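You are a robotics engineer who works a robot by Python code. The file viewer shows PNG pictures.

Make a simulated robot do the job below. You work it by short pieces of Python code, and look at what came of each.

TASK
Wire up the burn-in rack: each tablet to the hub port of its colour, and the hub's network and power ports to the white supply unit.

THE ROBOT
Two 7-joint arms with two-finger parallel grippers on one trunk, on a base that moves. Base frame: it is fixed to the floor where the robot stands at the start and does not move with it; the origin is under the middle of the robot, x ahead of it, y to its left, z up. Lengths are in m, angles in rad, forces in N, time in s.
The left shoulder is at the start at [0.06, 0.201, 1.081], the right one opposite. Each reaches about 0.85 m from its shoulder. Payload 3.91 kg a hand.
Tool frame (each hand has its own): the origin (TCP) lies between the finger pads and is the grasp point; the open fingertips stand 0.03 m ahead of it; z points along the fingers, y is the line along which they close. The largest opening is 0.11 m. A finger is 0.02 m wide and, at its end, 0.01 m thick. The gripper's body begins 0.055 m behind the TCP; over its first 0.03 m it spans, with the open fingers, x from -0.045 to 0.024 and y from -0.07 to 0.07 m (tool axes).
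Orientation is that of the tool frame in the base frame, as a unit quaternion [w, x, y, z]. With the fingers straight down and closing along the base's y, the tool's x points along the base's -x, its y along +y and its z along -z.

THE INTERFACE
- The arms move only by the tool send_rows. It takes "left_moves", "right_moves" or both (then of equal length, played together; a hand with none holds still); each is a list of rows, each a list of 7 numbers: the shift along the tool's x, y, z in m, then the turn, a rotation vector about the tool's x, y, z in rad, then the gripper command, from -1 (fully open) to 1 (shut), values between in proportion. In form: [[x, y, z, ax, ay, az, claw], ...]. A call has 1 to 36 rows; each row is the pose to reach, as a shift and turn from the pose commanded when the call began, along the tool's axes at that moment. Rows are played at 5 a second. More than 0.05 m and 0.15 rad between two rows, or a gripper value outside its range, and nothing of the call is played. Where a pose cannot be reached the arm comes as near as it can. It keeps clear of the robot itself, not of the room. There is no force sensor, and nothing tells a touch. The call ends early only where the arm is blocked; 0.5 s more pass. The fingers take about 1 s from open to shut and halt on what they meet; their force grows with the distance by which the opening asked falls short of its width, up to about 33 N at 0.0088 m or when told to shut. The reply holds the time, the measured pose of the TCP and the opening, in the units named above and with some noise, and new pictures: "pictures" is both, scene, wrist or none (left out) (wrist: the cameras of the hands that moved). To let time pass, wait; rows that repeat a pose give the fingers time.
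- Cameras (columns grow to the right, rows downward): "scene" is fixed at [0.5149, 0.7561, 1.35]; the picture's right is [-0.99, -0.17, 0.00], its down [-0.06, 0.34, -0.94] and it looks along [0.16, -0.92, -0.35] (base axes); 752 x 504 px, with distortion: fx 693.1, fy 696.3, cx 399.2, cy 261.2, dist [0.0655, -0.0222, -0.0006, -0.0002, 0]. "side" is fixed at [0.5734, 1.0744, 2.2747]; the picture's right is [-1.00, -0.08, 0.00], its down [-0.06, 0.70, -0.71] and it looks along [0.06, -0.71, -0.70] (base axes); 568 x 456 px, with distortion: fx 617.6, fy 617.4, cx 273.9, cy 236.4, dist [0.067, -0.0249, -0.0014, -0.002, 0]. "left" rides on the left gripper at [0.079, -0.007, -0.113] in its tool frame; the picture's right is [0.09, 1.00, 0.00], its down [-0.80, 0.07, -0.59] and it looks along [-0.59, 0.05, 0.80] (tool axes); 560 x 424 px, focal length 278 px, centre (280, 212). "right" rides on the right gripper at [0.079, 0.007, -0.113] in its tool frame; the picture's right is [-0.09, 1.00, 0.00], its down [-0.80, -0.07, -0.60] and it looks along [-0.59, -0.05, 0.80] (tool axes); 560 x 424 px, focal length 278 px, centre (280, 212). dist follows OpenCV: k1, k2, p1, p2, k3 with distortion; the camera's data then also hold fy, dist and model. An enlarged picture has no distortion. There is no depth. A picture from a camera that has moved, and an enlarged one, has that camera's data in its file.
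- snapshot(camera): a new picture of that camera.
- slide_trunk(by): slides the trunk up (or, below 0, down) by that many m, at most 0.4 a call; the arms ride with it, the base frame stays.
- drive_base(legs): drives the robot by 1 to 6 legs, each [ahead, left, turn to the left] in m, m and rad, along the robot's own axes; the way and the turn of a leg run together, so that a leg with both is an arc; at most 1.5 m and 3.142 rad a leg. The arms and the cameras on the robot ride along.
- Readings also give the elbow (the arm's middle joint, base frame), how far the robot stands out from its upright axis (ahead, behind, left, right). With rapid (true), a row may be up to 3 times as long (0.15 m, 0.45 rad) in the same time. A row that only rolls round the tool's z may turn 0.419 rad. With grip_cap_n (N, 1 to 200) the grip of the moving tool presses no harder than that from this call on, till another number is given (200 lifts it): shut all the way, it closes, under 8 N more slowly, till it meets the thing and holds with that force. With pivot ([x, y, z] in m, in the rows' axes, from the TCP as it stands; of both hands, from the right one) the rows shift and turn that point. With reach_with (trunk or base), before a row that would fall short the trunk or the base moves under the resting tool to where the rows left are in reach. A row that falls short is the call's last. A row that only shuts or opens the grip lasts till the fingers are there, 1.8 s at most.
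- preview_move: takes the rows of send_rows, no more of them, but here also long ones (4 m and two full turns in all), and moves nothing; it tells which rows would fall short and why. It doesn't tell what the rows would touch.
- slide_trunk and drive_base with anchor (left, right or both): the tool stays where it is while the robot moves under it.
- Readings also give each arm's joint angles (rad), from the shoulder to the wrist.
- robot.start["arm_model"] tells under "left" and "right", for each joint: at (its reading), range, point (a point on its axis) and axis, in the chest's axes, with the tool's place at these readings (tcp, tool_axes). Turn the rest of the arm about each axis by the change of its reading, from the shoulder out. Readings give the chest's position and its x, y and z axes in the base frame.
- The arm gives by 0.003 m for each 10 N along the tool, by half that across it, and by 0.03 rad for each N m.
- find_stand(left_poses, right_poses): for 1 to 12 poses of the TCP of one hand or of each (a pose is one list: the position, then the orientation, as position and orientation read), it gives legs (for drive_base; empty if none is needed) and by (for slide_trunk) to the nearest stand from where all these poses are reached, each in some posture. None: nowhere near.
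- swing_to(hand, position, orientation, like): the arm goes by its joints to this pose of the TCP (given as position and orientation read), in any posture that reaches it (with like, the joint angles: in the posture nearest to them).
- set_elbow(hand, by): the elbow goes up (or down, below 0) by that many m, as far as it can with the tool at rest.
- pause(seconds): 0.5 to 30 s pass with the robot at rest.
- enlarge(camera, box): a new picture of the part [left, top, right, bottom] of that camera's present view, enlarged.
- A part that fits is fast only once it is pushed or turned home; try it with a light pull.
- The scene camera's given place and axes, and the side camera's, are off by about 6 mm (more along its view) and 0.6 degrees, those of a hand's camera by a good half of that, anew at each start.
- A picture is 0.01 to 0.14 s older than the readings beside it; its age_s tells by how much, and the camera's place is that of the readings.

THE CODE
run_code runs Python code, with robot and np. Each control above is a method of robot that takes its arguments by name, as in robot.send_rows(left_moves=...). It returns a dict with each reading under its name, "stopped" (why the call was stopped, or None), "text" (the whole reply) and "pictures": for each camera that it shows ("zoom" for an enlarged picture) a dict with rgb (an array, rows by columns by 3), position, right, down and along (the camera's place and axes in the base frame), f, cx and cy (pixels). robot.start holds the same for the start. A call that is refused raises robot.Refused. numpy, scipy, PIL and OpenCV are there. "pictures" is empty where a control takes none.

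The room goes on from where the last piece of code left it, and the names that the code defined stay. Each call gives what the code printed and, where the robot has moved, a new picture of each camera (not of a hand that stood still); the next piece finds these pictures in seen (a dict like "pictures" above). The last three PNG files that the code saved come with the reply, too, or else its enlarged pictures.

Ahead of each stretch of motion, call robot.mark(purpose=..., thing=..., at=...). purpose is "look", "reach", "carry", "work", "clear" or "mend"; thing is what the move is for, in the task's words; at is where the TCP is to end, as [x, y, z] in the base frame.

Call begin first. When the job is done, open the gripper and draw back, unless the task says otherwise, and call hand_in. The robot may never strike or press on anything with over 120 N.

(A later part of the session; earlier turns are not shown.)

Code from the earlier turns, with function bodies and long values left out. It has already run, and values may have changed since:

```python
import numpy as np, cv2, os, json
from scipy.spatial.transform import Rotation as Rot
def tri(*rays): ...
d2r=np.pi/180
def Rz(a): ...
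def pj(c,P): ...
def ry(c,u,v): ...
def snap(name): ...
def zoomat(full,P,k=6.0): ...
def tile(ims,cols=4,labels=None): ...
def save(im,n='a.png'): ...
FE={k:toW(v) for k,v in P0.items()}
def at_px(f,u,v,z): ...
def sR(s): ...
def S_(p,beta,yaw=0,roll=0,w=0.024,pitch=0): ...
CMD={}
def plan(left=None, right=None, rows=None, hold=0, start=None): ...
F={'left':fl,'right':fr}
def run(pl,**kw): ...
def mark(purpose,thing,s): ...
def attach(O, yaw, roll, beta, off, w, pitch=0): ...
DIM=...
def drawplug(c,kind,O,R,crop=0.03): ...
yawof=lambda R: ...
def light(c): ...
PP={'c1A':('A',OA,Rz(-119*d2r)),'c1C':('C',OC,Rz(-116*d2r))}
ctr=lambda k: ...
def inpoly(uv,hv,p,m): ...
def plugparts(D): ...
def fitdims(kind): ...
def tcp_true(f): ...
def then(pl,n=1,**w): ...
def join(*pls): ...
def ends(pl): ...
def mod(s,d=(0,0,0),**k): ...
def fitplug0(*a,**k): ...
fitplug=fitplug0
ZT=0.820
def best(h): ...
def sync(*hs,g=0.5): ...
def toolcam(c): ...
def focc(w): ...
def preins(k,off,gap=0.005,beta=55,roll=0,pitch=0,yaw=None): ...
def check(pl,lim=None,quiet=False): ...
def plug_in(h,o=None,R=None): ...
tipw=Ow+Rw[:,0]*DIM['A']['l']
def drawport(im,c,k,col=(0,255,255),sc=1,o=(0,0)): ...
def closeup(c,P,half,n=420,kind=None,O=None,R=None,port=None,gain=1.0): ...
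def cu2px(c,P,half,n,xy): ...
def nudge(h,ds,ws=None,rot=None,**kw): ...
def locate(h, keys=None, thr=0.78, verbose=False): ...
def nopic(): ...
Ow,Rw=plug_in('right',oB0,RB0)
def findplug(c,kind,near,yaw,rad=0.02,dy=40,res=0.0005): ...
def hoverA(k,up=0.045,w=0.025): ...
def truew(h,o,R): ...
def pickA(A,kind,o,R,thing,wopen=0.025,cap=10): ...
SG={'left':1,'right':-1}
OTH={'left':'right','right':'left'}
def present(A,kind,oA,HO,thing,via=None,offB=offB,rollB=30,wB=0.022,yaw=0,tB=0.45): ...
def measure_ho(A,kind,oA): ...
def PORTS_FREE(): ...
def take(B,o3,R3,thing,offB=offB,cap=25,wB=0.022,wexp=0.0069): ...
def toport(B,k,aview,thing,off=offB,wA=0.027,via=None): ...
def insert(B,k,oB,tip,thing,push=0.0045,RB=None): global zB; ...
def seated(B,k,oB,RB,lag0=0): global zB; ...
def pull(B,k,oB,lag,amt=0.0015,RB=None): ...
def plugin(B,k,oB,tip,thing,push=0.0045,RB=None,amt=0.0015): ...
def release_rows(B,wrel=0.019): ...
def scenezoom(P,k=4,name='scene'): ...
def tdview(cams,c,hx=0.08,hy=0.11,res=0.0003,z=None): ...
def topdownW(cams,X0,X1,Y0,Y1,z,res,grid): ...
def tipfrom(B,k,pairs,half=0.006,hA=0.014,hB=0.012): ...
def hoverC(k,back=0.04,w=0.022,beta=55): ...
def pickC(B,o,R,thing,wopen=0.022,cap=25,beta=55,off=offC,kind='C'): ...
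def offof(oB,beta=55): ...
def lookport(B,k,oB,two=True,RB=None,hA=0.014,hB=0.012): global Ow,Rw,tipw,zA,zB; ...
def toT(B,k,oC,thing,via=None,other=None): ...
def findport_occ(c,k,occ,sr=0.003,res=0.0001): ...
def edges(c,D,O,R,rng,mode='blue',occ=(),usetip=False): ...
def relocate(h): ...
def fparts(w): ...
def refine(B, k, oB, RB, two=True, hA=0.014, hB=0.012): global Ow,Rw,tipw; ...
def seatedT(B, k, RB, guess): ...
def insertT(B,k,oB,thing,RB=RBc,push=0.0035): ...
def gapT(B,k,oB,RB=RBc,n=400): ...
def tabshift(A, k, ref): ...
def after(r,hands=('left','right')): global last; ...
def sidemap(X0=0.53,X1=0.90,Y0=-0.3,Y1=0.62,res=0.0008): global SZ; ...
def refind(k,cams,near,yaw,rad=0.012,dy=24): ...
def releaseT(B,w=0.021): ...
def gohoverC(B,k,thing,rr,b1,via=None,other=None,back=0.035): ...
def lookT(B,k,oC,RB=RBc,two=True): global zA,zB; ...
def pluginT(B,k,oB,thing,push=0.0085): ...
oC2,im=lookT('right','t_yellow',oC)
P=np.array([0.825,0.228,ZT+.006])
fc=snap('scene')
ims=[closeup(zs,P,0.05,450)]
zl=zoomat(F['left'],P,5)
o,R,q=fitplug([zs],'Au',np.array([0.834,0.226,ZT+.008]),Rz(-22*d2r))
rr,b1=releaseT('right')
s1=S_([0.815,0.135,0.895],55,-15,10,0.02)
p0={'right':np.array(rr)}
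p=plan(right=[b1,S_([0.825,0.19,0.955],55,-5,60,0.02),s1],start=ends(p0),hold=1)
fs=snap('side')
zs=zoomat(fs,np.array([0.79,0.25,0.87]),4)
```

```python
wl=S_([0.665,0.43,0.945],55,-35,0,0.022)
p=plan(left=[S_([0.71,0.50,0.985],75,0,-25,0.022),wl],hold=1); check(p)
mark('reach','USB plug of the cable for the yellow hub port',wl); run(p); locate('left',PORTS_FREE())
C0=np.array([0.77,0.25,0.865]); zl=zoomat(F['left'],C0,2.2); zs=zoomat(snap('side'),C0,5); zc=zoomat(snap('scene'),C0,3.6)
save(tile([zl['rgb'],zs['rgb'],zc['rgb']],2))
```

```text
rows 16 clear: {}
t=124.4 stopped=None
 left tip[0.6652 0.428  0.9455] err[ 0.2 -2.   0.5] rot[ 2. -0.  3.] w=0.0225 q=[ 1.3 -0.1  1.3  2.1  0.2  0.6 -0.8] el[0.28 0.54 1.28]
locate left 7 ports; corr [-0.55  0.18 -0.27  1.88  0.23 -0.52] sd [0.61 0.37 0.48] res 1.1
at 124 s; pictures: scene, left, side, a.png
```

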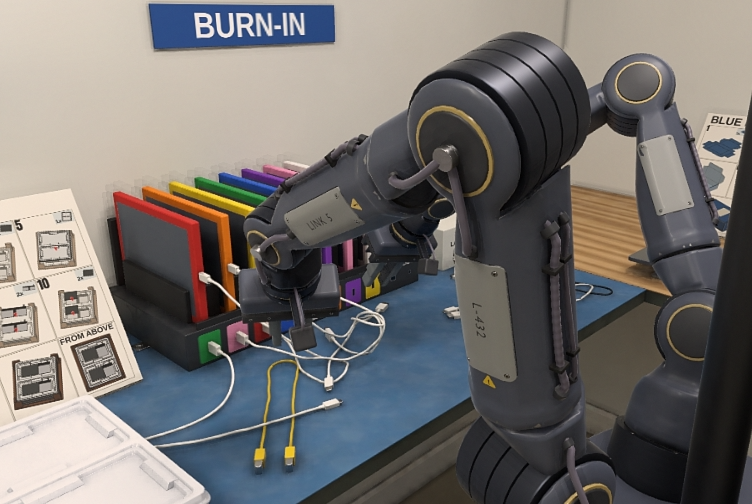

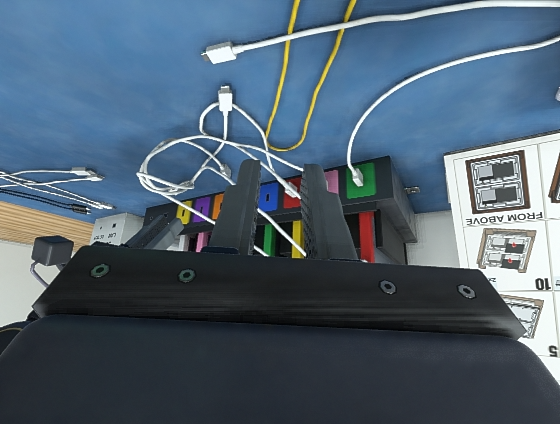

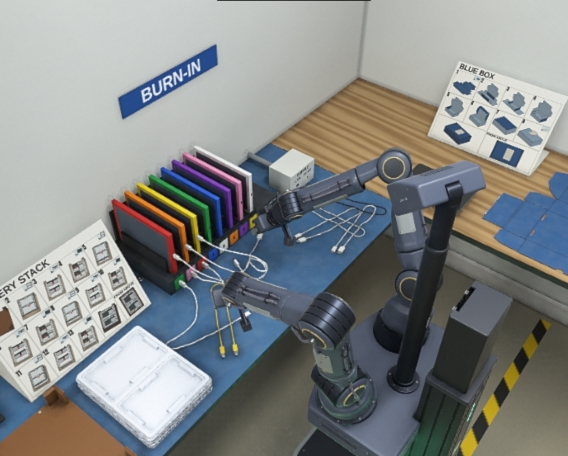

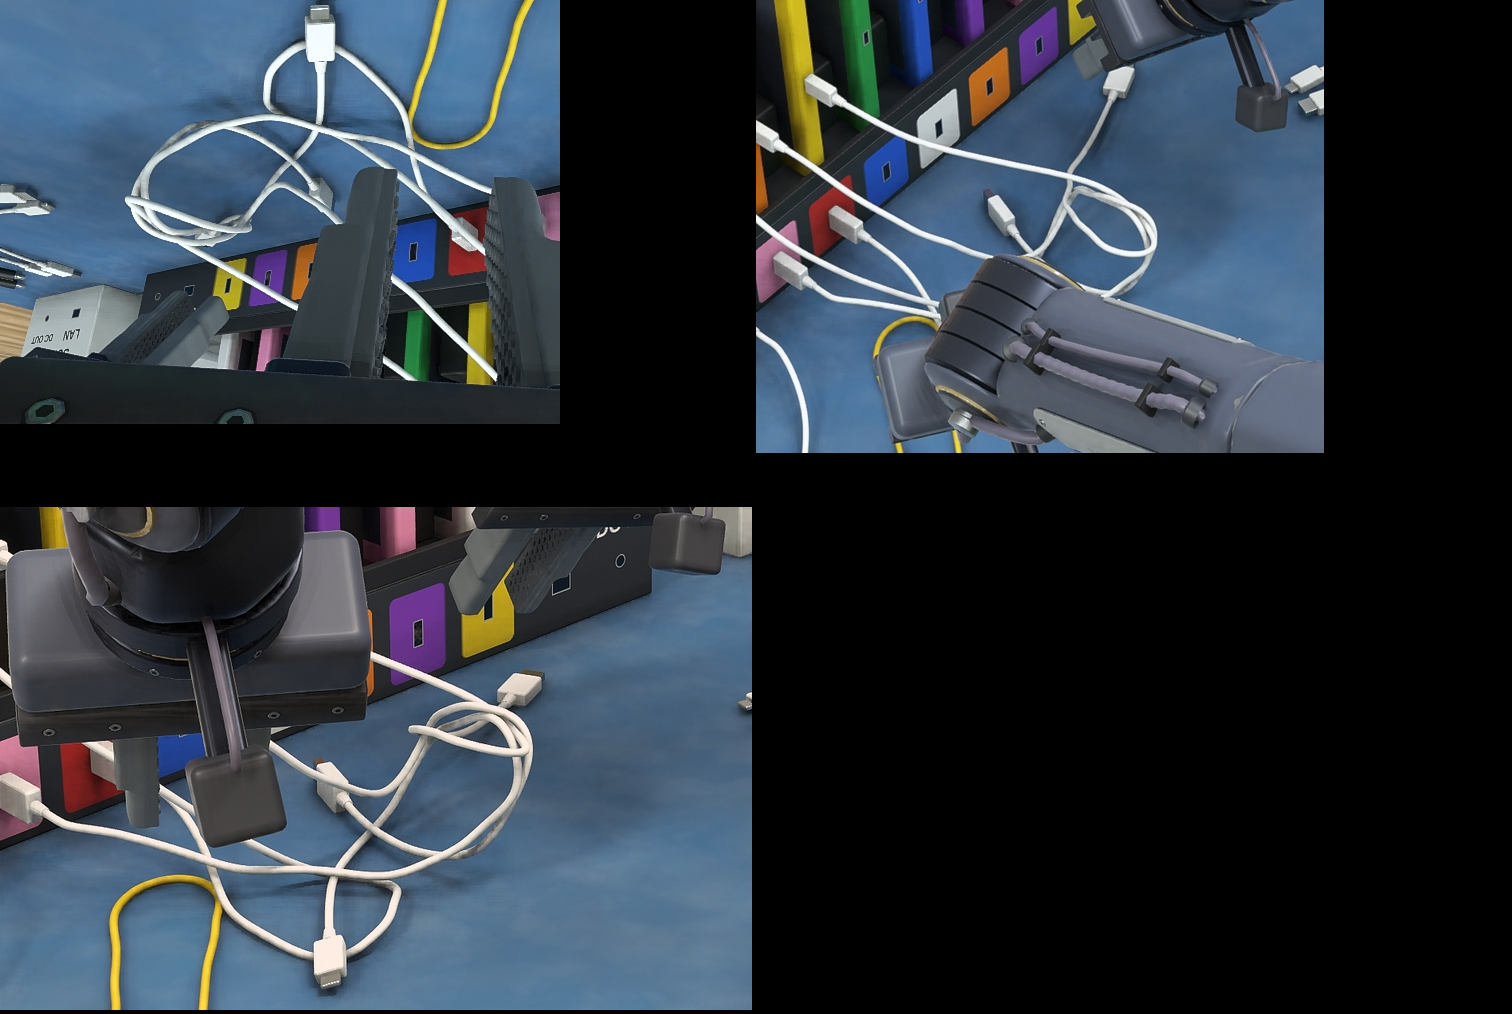

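```python
def dens(P,n=20): P=np.array(P,float); return np.concatenate([np.linspace(a,b,n,endpoint=False) for a,b in zip(P[:-1],P[1:])]+[P[-1:]])
def trace3d(c1,pts,c2,poly):
    R2=[ry(c2,*p) for p in dens(poly)]; out=[]
    for p in pts:
        r1=ry(c1,*p); b=min((tri(r1,r) for r in R2),key=lambda t:t[1][0]); out.append(np.r_[b[0],b[1][0]*1000])
    return np.array(out)
T2c=trace3d(zs,[(94,105),(144,132),(194,152),(244,165),(294,172),(344,181),(384,205),(397,240)],zl,[(500,440),(410,378),(297,305),(240,275),(180,243),(145,220),(130,200),(140,170)]); print(T2c)
T1c=trace3d(zs,[(40,155),(94,190),(144,222),(194,248),(240,260),(285,248)],zl,[(560,440),(497,378),(420,298),(392,276),(340,220),(305,193),(280,185),(255,200)]); print(T1c)
Lp=trace3d(zc,[(530,245),(515,290),(480,330),(430,360),(380,367),(300,362),(200,355),(100,330)],zl,[(133,195),(150,160),(185,132),(230,119),(290,120),(350,130),(420,160),(495,192),(540,215)]); print(Lp)
A3=trace3d(zc,[(360,305),(400,335),(440,350),(480,335)],zl,[(312,178),(280,153),(245,135),(215,128),(180,142),(150,175)]); print(A3)
o,R,q=fitplug([zl,zs,zc],'Au',PP['c3A'][1],PP['c3A'][2],free=(0,1,2,3,5)); print(o,Rot.from_matrix(R).as_euler('ZYX',degrees=True),q); nopic()
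```

```text
[[0.8604 0.3152 0.9652 0.0215]
 [0.8302 0.3046 0.9529 0.1812]
 [0.8043 0.2901 0.9403 0.2353]
 [0.7843 0.2681 0.9242 0.1265]
 [0.7663 0.2434 0.9097 0.3754]
 [0.7458 0.2203 0.8963 0.2887]
 [0.7174 0.2155 0.8893 0.1166]
 [0.6918 0.2341 0.8906 0.0724]]
[[0.8549 0.3673 0.9675 0.1109]
 [0.8242 0.3554 0.9479 0.289 ]
 [0.7955 0.3452 0.9304 0.12  ]
 [0.7706 0.3296 0.9113 0.1529]
 [0.7629 0.2987 0.8793 0.2265]
 [0.7656 0.2551 0.8512 0.165 ]]
[[0.3026 0.6215 1.1512 0.081 ]
 [0.6923 0.2396 0.869  0.011 ]
 [0.6979 0.2552 0.8536 0.1386]
 [0.728  0.2566 0.8286 0.1292]
 [0.7358 0.2787 0.831  0.0001]
 [0.7231 0.3329 0.8592 0.2367]
 [0.837  0.2981 0.8065 0.2028]
 [0.8516 0.3414 0.8306 0.2552]]
[[0.6063 0.4007 0.951  0.0336]
 [0.716  0.2844 0.8558 0.0136]
 [0.758  0.2225 0.8106 0.9271]
 [0.7215 0.2325 0.8343 0.0275]]
[0.8293 0.2299 0.8281] [-20.5534   0.0034   2.8713] (51, 0.17)
at 124 s; pictures: none, as the robot has not moved
```

```python
offU=np.array([-0.0115,0,-0.0012]); o[2]=ZT+.008; R=Rz(yawof(R)*d2r); PP['c3A']=('Au',o,R)
gU=attach(o,yawof(R),0,55,offU,0.020); hv=mod(gU,[0.004,-0.0015,0.034])
p=plan(right=[mod(hv,[0.004,-0.012,0.026]),hv],hold=1); check(p)
thing='USB plug of the cable for the orange hub port'; mark('reach',thing,hv); run(p); locate('right',PORTS_FREE())
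z=zoomat(F['right'],ctr('c3A'),4); o,R,q=fitplug([z,zoomat(F['left'],ctr('c3A'),6)],'Au',o,R,free=(0,1,5)); print(o,yawof(R),q); save(drawplug(z,'Au',o,R,0))
```

```text
rows 7 clear: {}
t=125.9 stopped=None
 right tip[0.821  0.2337 0.8606] err[-1.5  1.3 -0.2] rot[-0.  2.  3.] w=0.0205 q=[-0.4  0.9  0.3  1.5 -1.3  1.   1.6] el[0.52 0.06 1.19]
locate right 7 ports; corr [-0.   -1.41  0.33 -0.55 -0.06  2.44] sd [0.27 0.13 0.24] res 2.1
[0.8293 0.2294 0.828 ] -20.398503320452104 (58, 0.21)
at 126 s; pictures: scene, right, side, a.png
```

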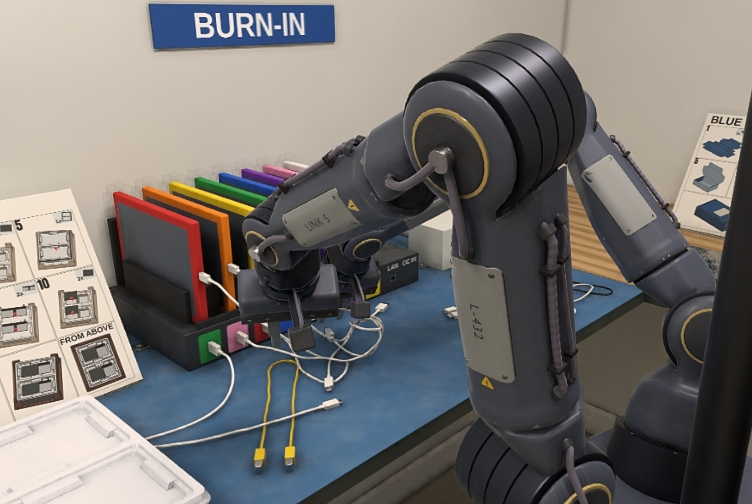

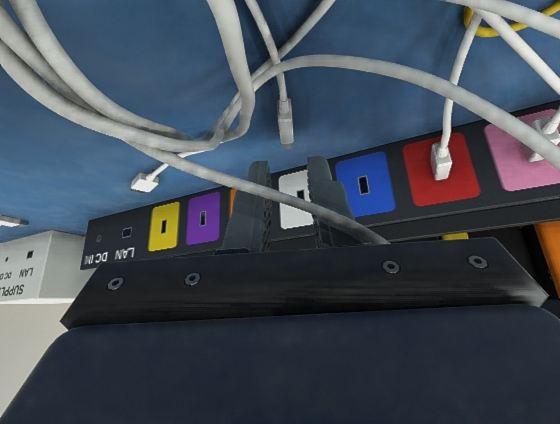

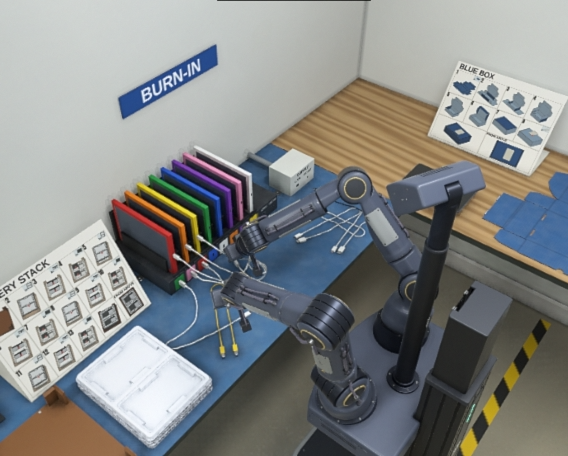

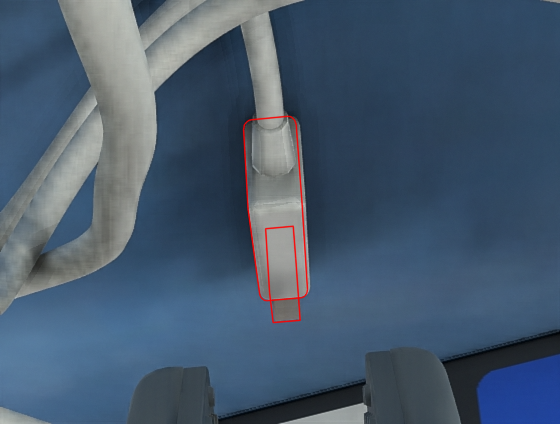

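```python
oU,im=pickC('right',o,R,thing,wopen=0.020,off=offU,kind='Au'); save(im)
```

```text
t=128.2 stopped=None
 right tip[0.8196 0.233  0.827 ] err[ 1.1 -0.4  0.2] rot[ 5. -1. -7.] w=0.0067 q=[-0.4  0.9  0.2  1.5 -1.3  1.   1.7] el[0.53 0.07 1.18]
locate right 3 ports; corr [ 0.71  0.25 -0.32 -0.81  0.04  0.47] sd [0.45 0.19 0.26] res 0.8
tip z 0.0066693362962588765 w 0.0067
in hand [-0.0089 -0.0003  0.0346] nominal [-0.0101  0.      0.0356] moved [0.2 0.1 0. ] (34, 0.59)
at 128 s; pictures: scene, right, side, a.png
```

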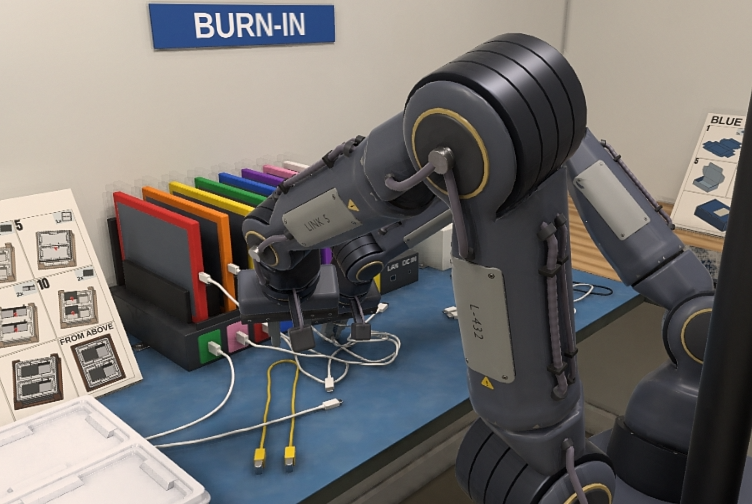

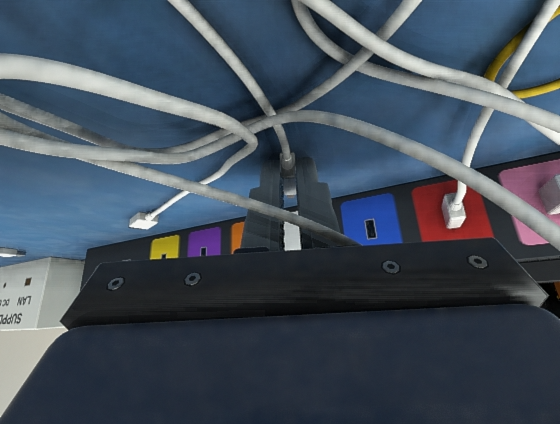

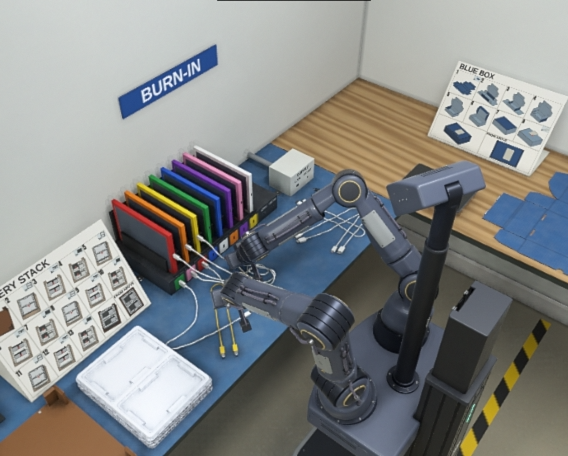

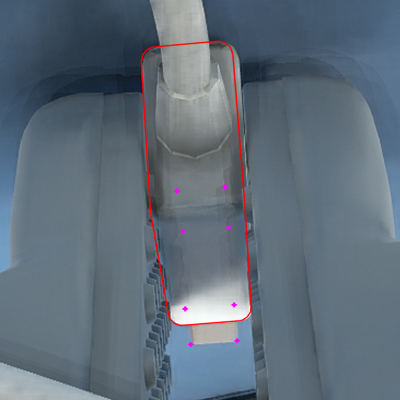

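```python
pi_=preins('h_orange',offof(oU)); c=CMD['right']
p=plan(right=[mod(c,[0.004,-0.002,0.03]),mod(pi_,[-0.016,0.008,0.018],yaw=-4),pi_],hold=1); check(p)
mark('carry','USB plug to the orange hub port',pi_); run(p)
im=lookport('right','h_orange',oU,two=False)
zc=zoomat(snap('scene'),FE['h_orange'],6); zs=zoomat(snap('side'),FE['h_orange'],6); zl=zoomat(F['left'],FE['h_orange'],6)
save(tile([im]+[closeup(c_,tipw,0.02,300,'A',Ow,Rw,'h_orange') for c_ in (zc,zs,zl)],4))
```

```text
rows 7 clear: {'rf-hub': (16.4, 5), 'rf-tabs': (22.5, 5), 'rf-table': (20.9, 0)}
t=130.2 stopped=None
 right tip[0.8644 0.1653 0.8494] err[ 1.3 -0.6  0.9] rot[ 5.  0. -7.] w=0.0067 q=[-0.1  0.8  0.3  1.5 -1.3  0.7  1.1] el[ 0.52 -0.02  1.18]
locate right 6 ports; corr [-0.29 -0.68 -1.59 -0.66  0.31 -0.17] sd [0.12 0.18 0.18] res 0.4
tip-port [-4.01 -1.76 -0.77] axis [ 0.9999 -0.0102 -0.0006] width dir [ 0.0005 -0.0044  1.    ]
at 130 s; pictures: scene, right, side, a.png
```

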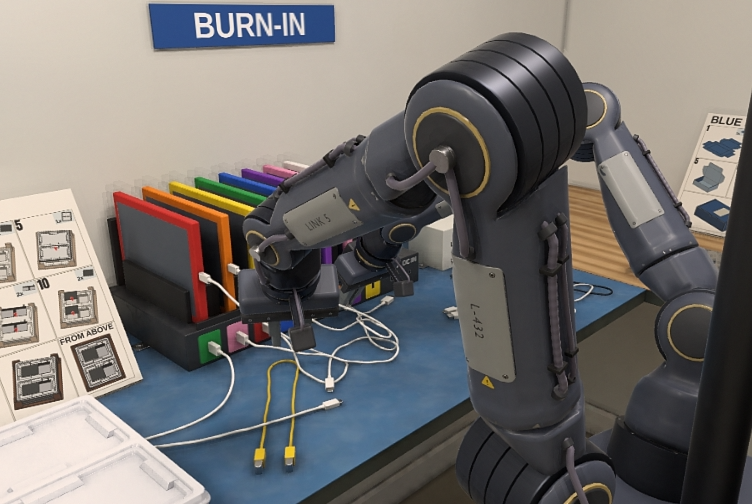

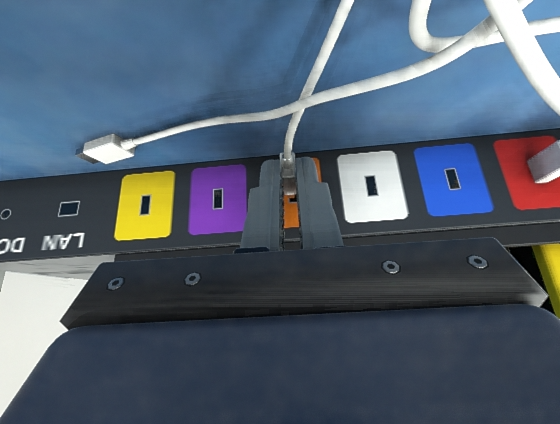

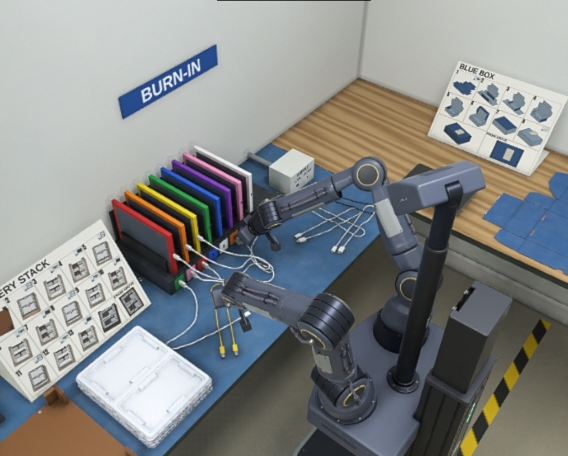

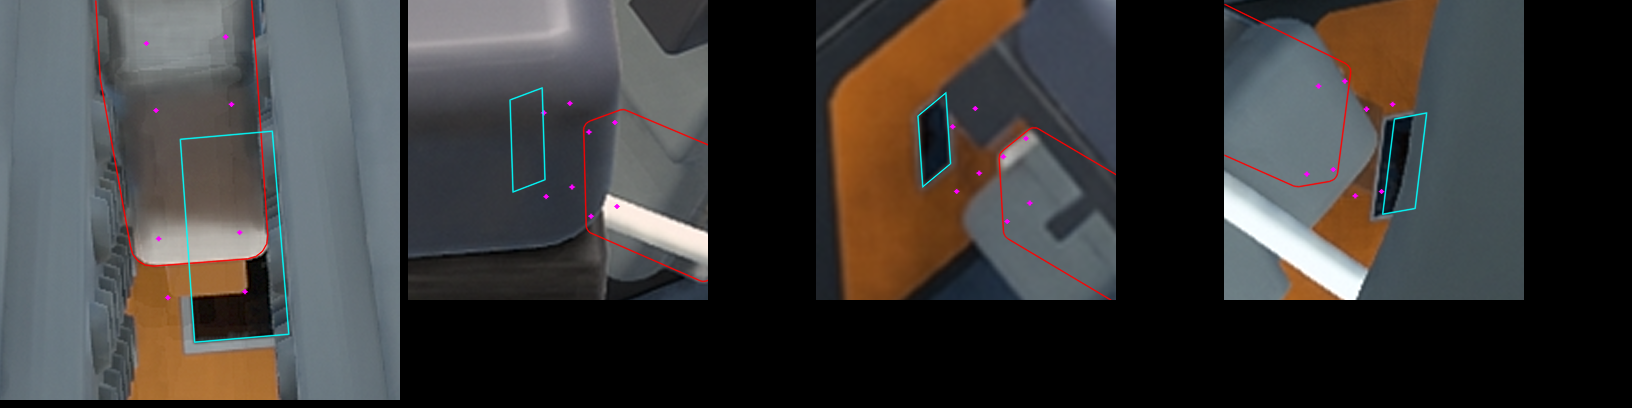

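```python
ok=plugin('right','h_orange',oU,tipw+[0,0.00015,0],'USB plug into the orange hub port')
z=zoomat(F['right'],np.array([0.84,0.085,ZT]),4); o,R,q=findplug(z,'A',[0.838,0.085],-65,0.02,30); print(o,yawof(R),q); save(drawplug(z,'A',o,R,0),'b.png')
```

```text
t=132.3 stopped=None
 right tip[0.8774 0.1665 0.8483] err[-4.   0.2 -0.4] rot[-3. 10. -6.] w=0.0067 q=[-0.1  0.8  0.4  1.5 -1.2  0.7  1.1] el[ 0.53 -0.01  1.18]
locate right 5 ports; corr [-0.69 -0.34  0.02  0.14  0.05 -0.03] sd [0.12 0.19 0.17] res 0.3
front-port [-0.38 -0.04 -0.34] lag 4.9
t=133.1 stopped=None
 right tip[0.8765 0.1657 0.8491] err[ 1.5 -0.7  0.4] rot[-4. -1.  3.] w=0.0067 q=[-0.1  0.8  0.3  1.5 -1.3  0.7  1.1] el[ 0.53 -0.02  1.18]
locate right 5 ports; corr [ 0.55  0.35 -0.89  1.98  0.13 -1.67] sd [0.13 0.22 0.17] res 0.8
front-port [-0.05 -0.21 -0.37] lag -2.0
FAST
[0.8606 0.0515 0.8238] -81.7821892021465 (0.69, 50, 0.31)
at 133 s; pictures: scene, right, side, a.png, b.png
```

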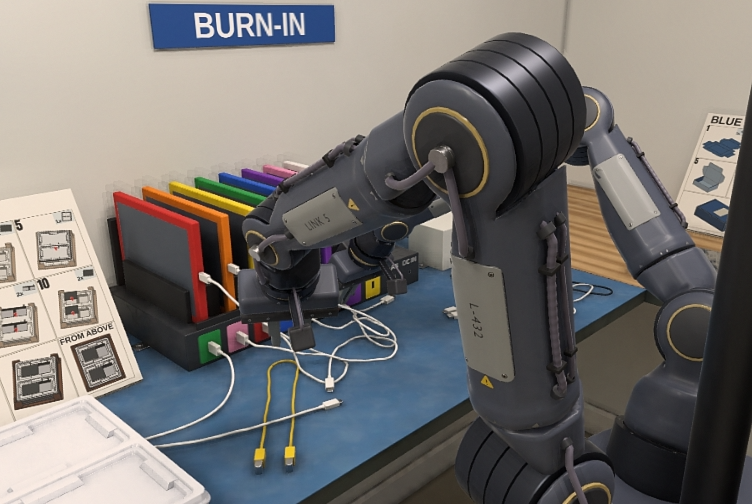

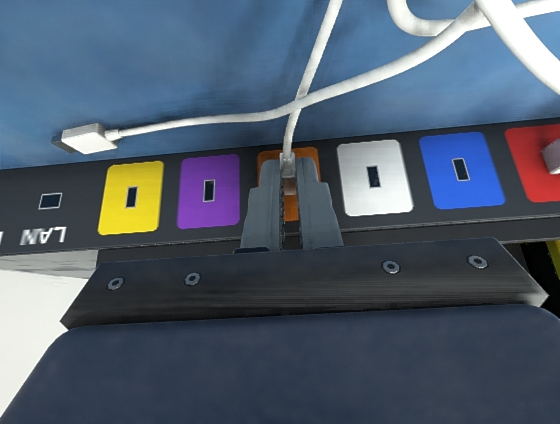

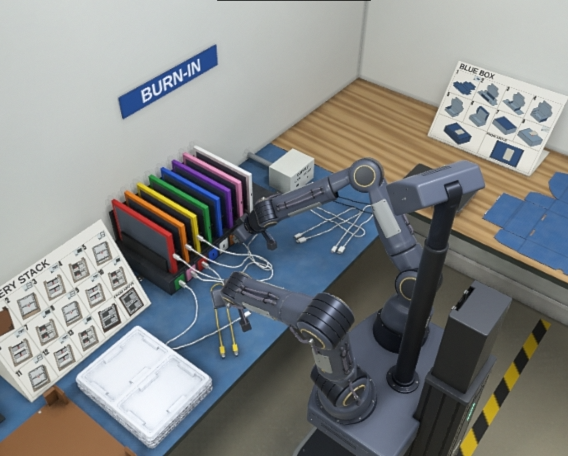

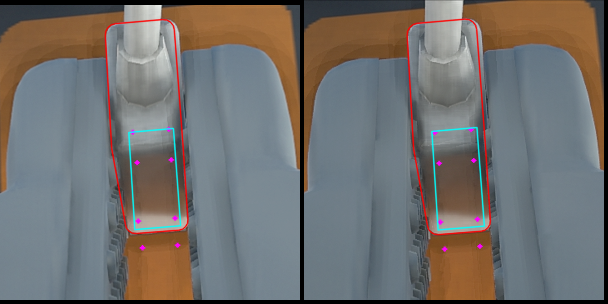

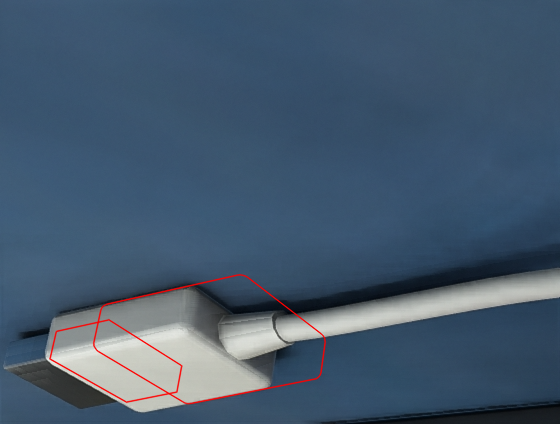

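```python
z=zoomat(F['right'],np.array([0.858,0.075,ZT]),3); zs=zoomat(snap('side'),np.array([0.85,0.08,ZT]),6); zc=zoomat(snap('scene'),np.array([0.85,0.08,ZT]),6)
o,R,q=findplug(zs,'A',[0.858,0.055],-82,0.02,20); o,R,q=fitplug([z,zs,zc],'A',o,R); print(o,yawof(R),q); PP['c4A']=('A',o,R)
f=F['right']; print(trace3d(f,[(130,131),(160,126),(200,121),(250,115),(300,102),(350,90)],zs,[(300,225),(270,270),(240,320),(215,380),(190,440)]))
save(tile([drawplug(z,'A',o,R,0),zs['rgb']],2))
```

```text
[0.8592 0.0601 0.8238] -85.8969944520085 (28, 0.4)
[[0.8186 0.1081 0.853  0.2633]
 [0.8132 0.1226 0.8566 0.2   ]
 [0.8069 0.1402 0.8608 0.258 ]
 [0.7992 0.1581 0.8665 0.2332]
 [0.7944 0.1726 0.8677 0.2809]
 [0.7893 0.1847 0.8705 0.1245]]
at 133 s; pictures: a.png
```

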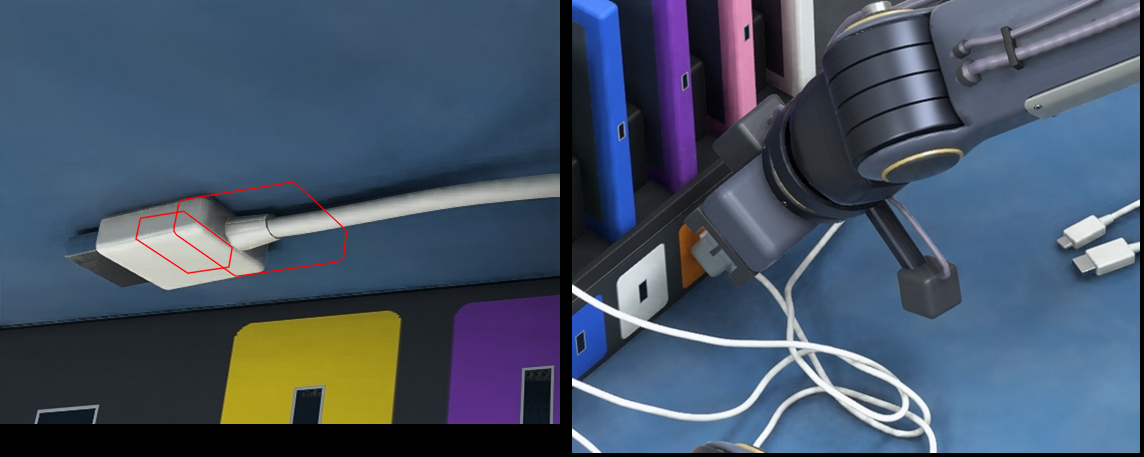

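```python
o,R,q=findplug(z,'A',[0.86,0.055],-82,0.015,20); print(o,yawof(R),q); PP['c4A']=('A',o,R)
for u,v in [(135,130),(160,126),(200,121),(250,115)]: print([np.round(at_px(f,u,v,ZT+h),3) for h in (0.004,0.012,0.02)])
save(drawplug(z,'A',o,R,0))
```

```text
[0.8619 0.0432 0.8238] -81.82026488058699 (0.93, 74, 0.28)
[array([0.856, 0.084, 0.824]), array([0.845, 0.091, 0.832]), array([0.835, 0.098, 0.84 ])]
[array([0.855, 0.099, 0.824]), array([0.844, 0.105, 0.832]), array([0.834, 0.111, 0.84 ])]
[array([0.854, 0.121, 0.824]), array([0.844, 0.125, 0.832]), array([0.834, 0.129, 0.84 ])]
[array([0.853, 0.148, 0.824]), array([0.843, 0.15 , 0.832]), array([0.833, 0.152, 0.84 ])]
at 133 s; pictures: a.png
```

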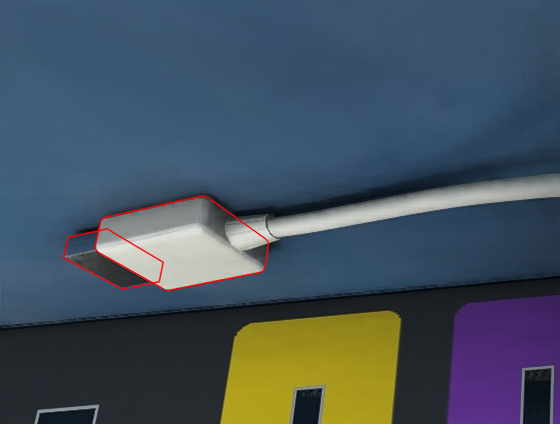

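```python
rr,b1=release_rows('right'); b1=mod(rr[-1],-0.03*sR(rr[-1])[:,2]+[0.003,0,0.002])
k1=S_([0.8722,0.087,ZT+0.0068],55,0,0,0.001); k0=mod(k1,[-0.001,0,0.022]); k2=mod(k1,[-0.092,0.004,0]); k3=mod(k2,[-0.004,-0.004,0.04],w=0.024,beta=65)
p0={'right':np.array(rr)}
p1=plan(right=[b1,mod(k0,[-0.002,0.012,0.02],w=0.004),k0,k1],start=ends(p0)); check(p1)
mark('reach','lead of the cable for the yellow hub port',k1); run(join(p0,p1))
p2=plan(right=[k2],rows=7); p3=plan(right=[k3],start=ends(p2),rows=4,hold=1); check(join(p2,p3))
mark('work','lead of the cable for the yellow hub port, drawn clear of the rack',k2); run(join(p2,p3))
locate('right',PORTS_FREE()); z=zoomat(F['right'],np.array([0.81,0.07,ZT]),2.5); save(tdview([F['right'],z],[0.81,0.07],0.06,0.09))
```

```text
rows 7 clear: {'rf-hub': (7.3, 6), 'rf-tabs': (13.4, 6), 'rf-table': (1.1, 6)}
t=135.9 stopped=None
 right tip[0.8719 0.0874 0.8308] err[-0.3  0.4  4. ] rot[1. 2. 4.] w=0.0000 q=[ 0.1  0.7  0.3  1.6 -1.2  0.6  1. ] el[ 0.51 -0.05  1.18]
rows 12 clear: {'rf-hub': (12.4, 0), 'rf-tabs': (18.5, 0), 'rf-table': (1.1, 0)}
t=138.7 stopped=None
 right tip[0.7752 0.0874 0.8683] err[-1.   0.4  1.5] rot[-8. -2.  1.] w=0.0242 q=[ 0.1  0.5  0.4  1.8 -1.   0.8  0.8] el[ 0.45 -0.07  1.22]
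locate right 6 ports; corr [ 0.69  0.22 -1.39  3.46  0.29 -0.05] sd [0.15 0.21 0.24] res 1.5
at 139 s; pictures: scene, right, side, a.png
```

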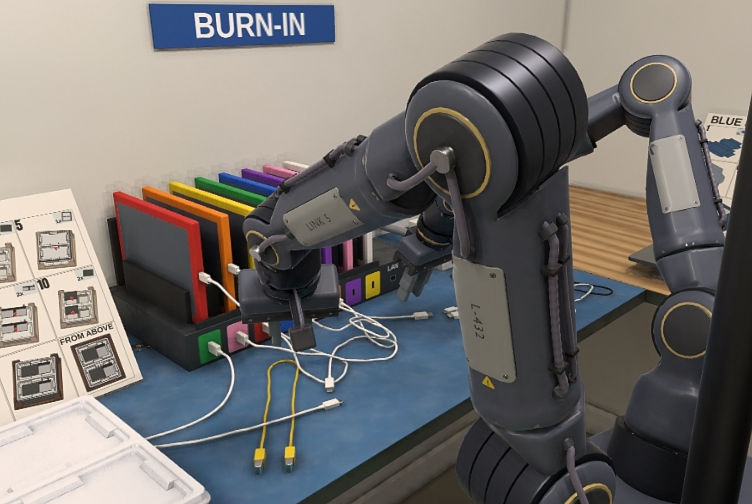

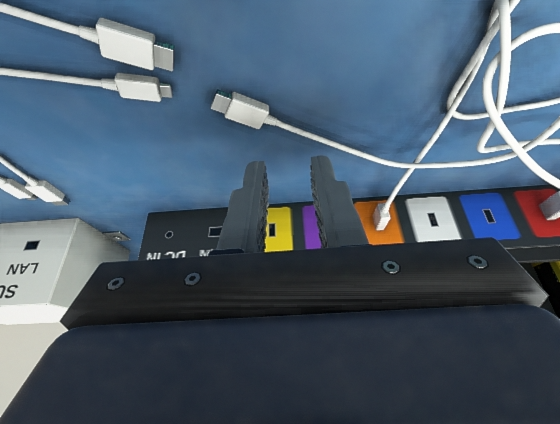

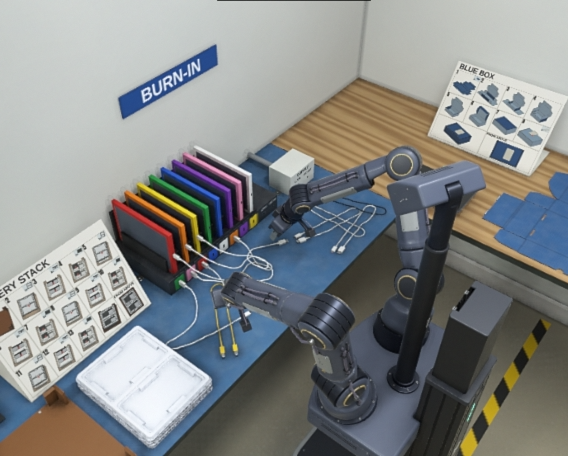

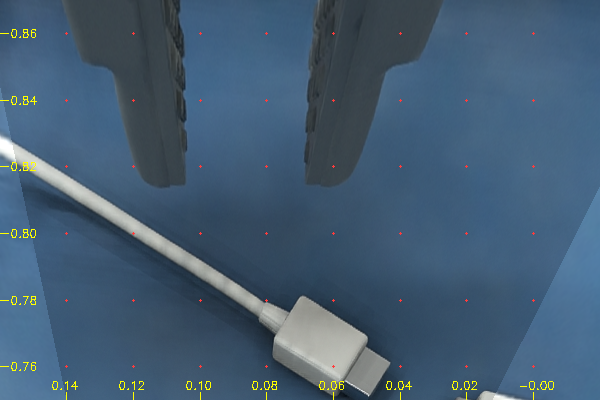

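```python
z=zoomat(F['right'],np.array([0.768,0.063,ZT]),4); refind('c4A',[z],[0.768,0.064],-122,0.012,16)
hv=hoverA('c4A',0.04); wl=S_([0.70,0.27,0.955],55,-15,-10,0.022)
p=plan(right=[hv],left=[wl],hold=1); check(p)
thing='USB plug of the cable for the yellow hub port'; mark('reach',thing,hv); run(p)
z=zoomat(F['right'],ctr('c4A'),4); o,R,q=refind('c4A',[z],ctr('c4A'),yawof(PP['c4A'][2]),0.008,12); assert q[0]>1.05
oA=pickA('right','A',o,R,thing); save(drawplug(z,'A',o,R,0))
```

```text
c4A [0.7598 0.0543 0.8238] -122.3 (1.09, 97, 0.22)
rows 24 clear: {}
t=144.4 stopped=None
 left tip[0.6993 0.269  0.9542] err[-0.7 -1.  -0.8] rot[ 3. -3. -3.] w=0.0225 q=[ 0.2  0.4  0.9  1.9 -1.   0.7  1. ] el[0.4  0.58 1.24]
 right tip[0.757  0.053  0.8629] err[-1.2  1.2  1.4] rot[-1. -3.  5.] w=0.0242 q=[-0.   0.6  0.1  1.4 -0.4  1.2  2.5] el[ 0.48 -0.04  1.21]
c4A [0.7584 0.0542 0.8238] -122.2 (1.23, 99, 0.61)
t=147.2 stopped=None
 right tip[0.7575 0.0521 0.8204] err[-0.1  0.  -1.1] rot[-1.  6. -2.] w=0.0155 q=[-0.   0.7  0.1  1.4 -0.5  1.1  2.5] el[ 0.5  -0.04  1.2 ]
in hand [ 0.002  -0.      0.0277] (86, 0.9)
at 147 s; pictures: scene, right, left, side, a.png
```

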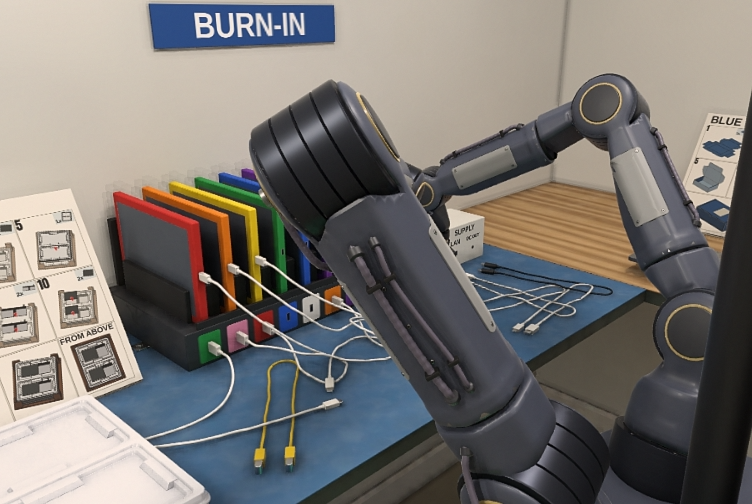

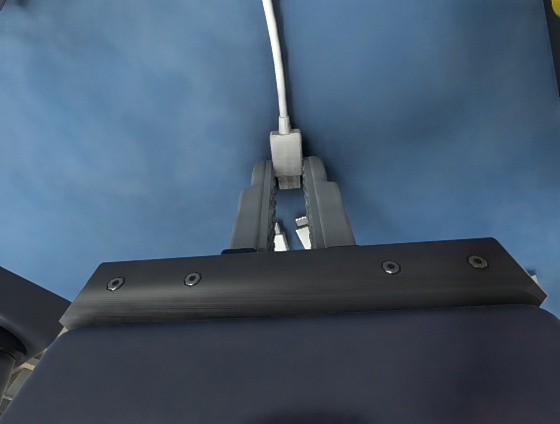

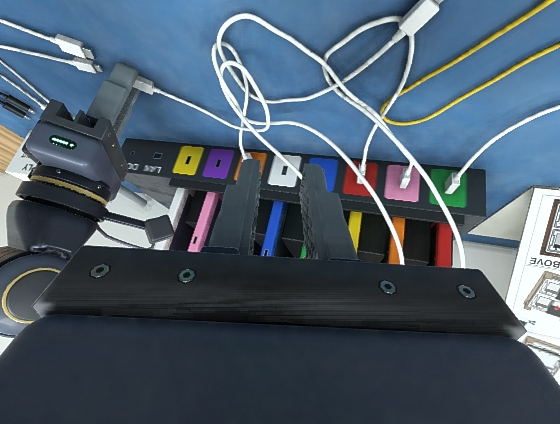

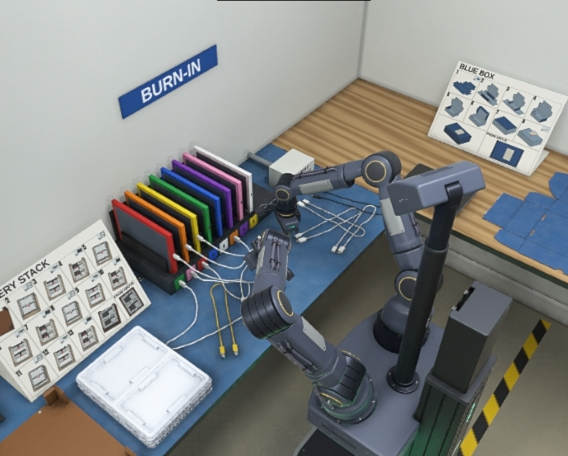

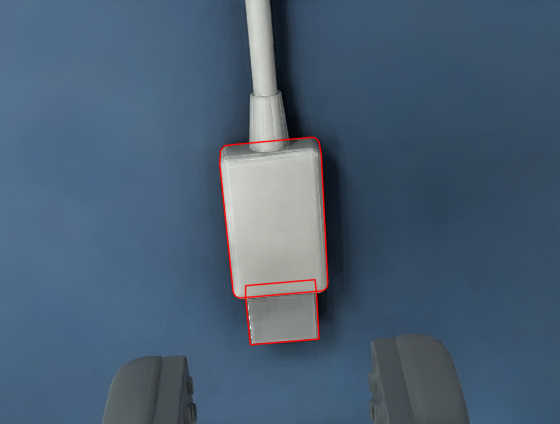

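```python
def present(A,kind,oA,HO,thing,via=None,viaB=None,offB=offB,rollB=30,wB=0.022,yaw=0,tB=0.45,lift=0.022):
    B=OTH[A]; s=SG[A]; sync(A,g=0.3)
    hoA=attach(HO,yaw,-(90-rollB)*s,90,[oA[0],0,oA[2]-0.03],0.0); hoB=attach(HO,yaw,rollB*s,55,offB,wB); preB=mod(hoB,-0.03*sR(hoB)[:,2])
    dy=yaw-CMD[A][4]; n=max(abs(dy),60)/7
    wa=[(2.2/(n+2.2),mod(CMD[A],[0,0,lift],yaw=CMD[A][4]+dy*0.04))]+(via or [])+[(1.0,hoA)]
    p=plan(**{A:wa,B:([(tB,CMD[B])] if tB else [])+(viaB or [])+[(1.0,preB)]},hold=1); check(p)
    mark('carry',thing,hoA); run(p)
    return measure_ho(A,kind,oA)
o3,R3,im=present('right','A',oA,np.array([0.805,0.06,ZT+0.065]),thing,via=[(0.6,S_([0.78,0.055,0.875],90,-50,22,0))],viaB=[(0.82,S_([0.745,0.12,0.94],55,-4,-24,0.022))]); save(im)
```

```text
rows 27 clear: {'rf-table': (6.4, 0), 'lf-rf': (13.6, 25)}
t=153.6 stopped=None
 left tip[0.7755 0.0686 0.9002] err[ 0.1 -0.4 -0.4] rot[2. 2. 2.] w=0.0225 q=[-0.4  0.9  0.6  1.5 -1.4  0.6  1.8] el[0.53 0.44 1.18]
 right tip[0.808  0.0614 0.8832] err[ 0.9 -0.6 -0.6] rot[-4.  5. -3.] w=0.0155 q=[ 0.7  1.   1.   1.1 -0.1  1.4 -0. ] el[ 0.5  -0.19  1.04]
locate right 6 ports; corr [-0.15 -0.13  0.02  0.46  0.48  0.16] sd [0.28 0.24 0.26] res 0.7
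locate left 2 ports; corr [ 0.66  1.14  0.56  1.26 -0.26 -0.  ] sd [0.37 0.28 0.32] res 0.6
held [ 0.0021 -0.0001  0.0277] (89, 0.33) world [0.8054 0.0584 0.8848] [-1.6  0.4 59.4] (125, 0.25) shift [-0.2 -0.9  0.4]
at 154 s; pictures: scene, right, left, side, a.png
```

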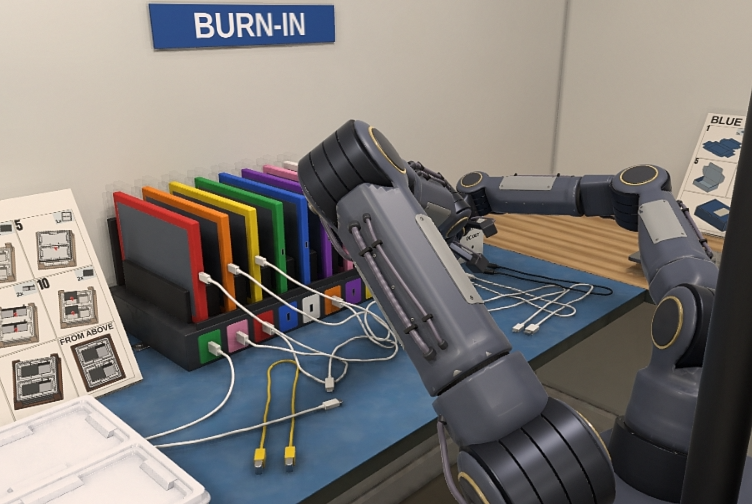

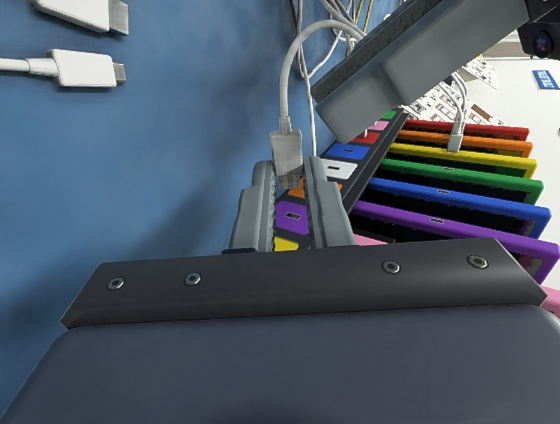

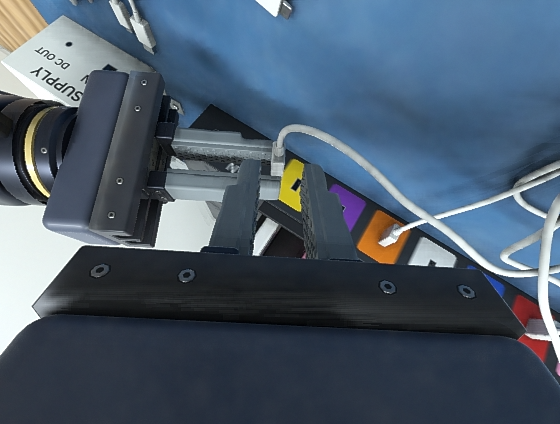

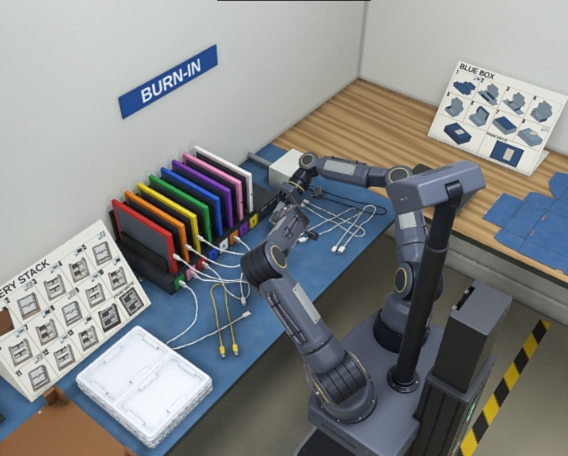

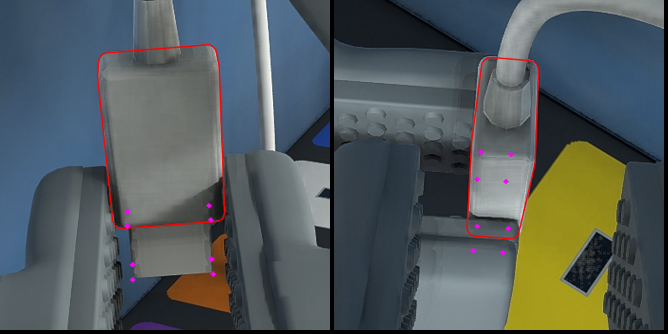

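```python
take('left',o3,R3,thing)
toport('left','h_yellow',S_([0.775,-0.065,0.925],90,-27,52,0.026),'USB plug to the yellow hub port')
oBn=np.array([-0.0135,0,0.0318])
im=lookport('left','h_yellow',oBn); save(im)
```

```text
t=156.2 stopped=None
 left tip[0.7928 0.0541 0.8786] err[-0.2 -1.1 -0.6] rot[ 1. -2.  2.] w=0.0070 q=[-0.4  1.   0.5  1.5 -1.5  0.6  1.8] el[0.54 0.42 1.16]
rows 11 clear: {'lf-hub': (19.1, 9), 'lf-tabs': (25.3, 9), 'lf-table': (17.6, 9), 'lf-rf': (6.7, 0)}
t=160.1 stopped=None
 left tip[0.8598 0.0672 0.8422] err[-0.6  1.1 -1.2] rot[-4. -0. -3.] w=0.0070 q=[-0.5  1.3  0.5  0.9 -1.3  1.1  1.2] el[0.56 0.33 1.1 ]
 right tip[ 0.7755 -0.063   0.924 ] err[ 0.5  2.  -1. ] rot[ 2.  2. -2.] w=0.0266 q=[ 1.1  0.7  1.   1.4 -0.   1.1  0.1] el[ 0.38 -0.22  1.13]
locate left 4 ports; corr [ 0.47  0.54  0.6   1.07 -0.16 -0.96] sd [0.14 0.22 0.18] res 0.9
locate right 6 ports; corr [ 0.13 -0.47  0.4   0.88  0.51 -0.98] sd [0.27 0.25 0.3 ] res 0.7
tip-port [-5.4   1.55 -0.81] axis [ 1.     -0.0079  0.0002] width dir [-0.0002  0.0032  1.    ]
at 160 s; pictures: scene, right, left, side, a.png
```

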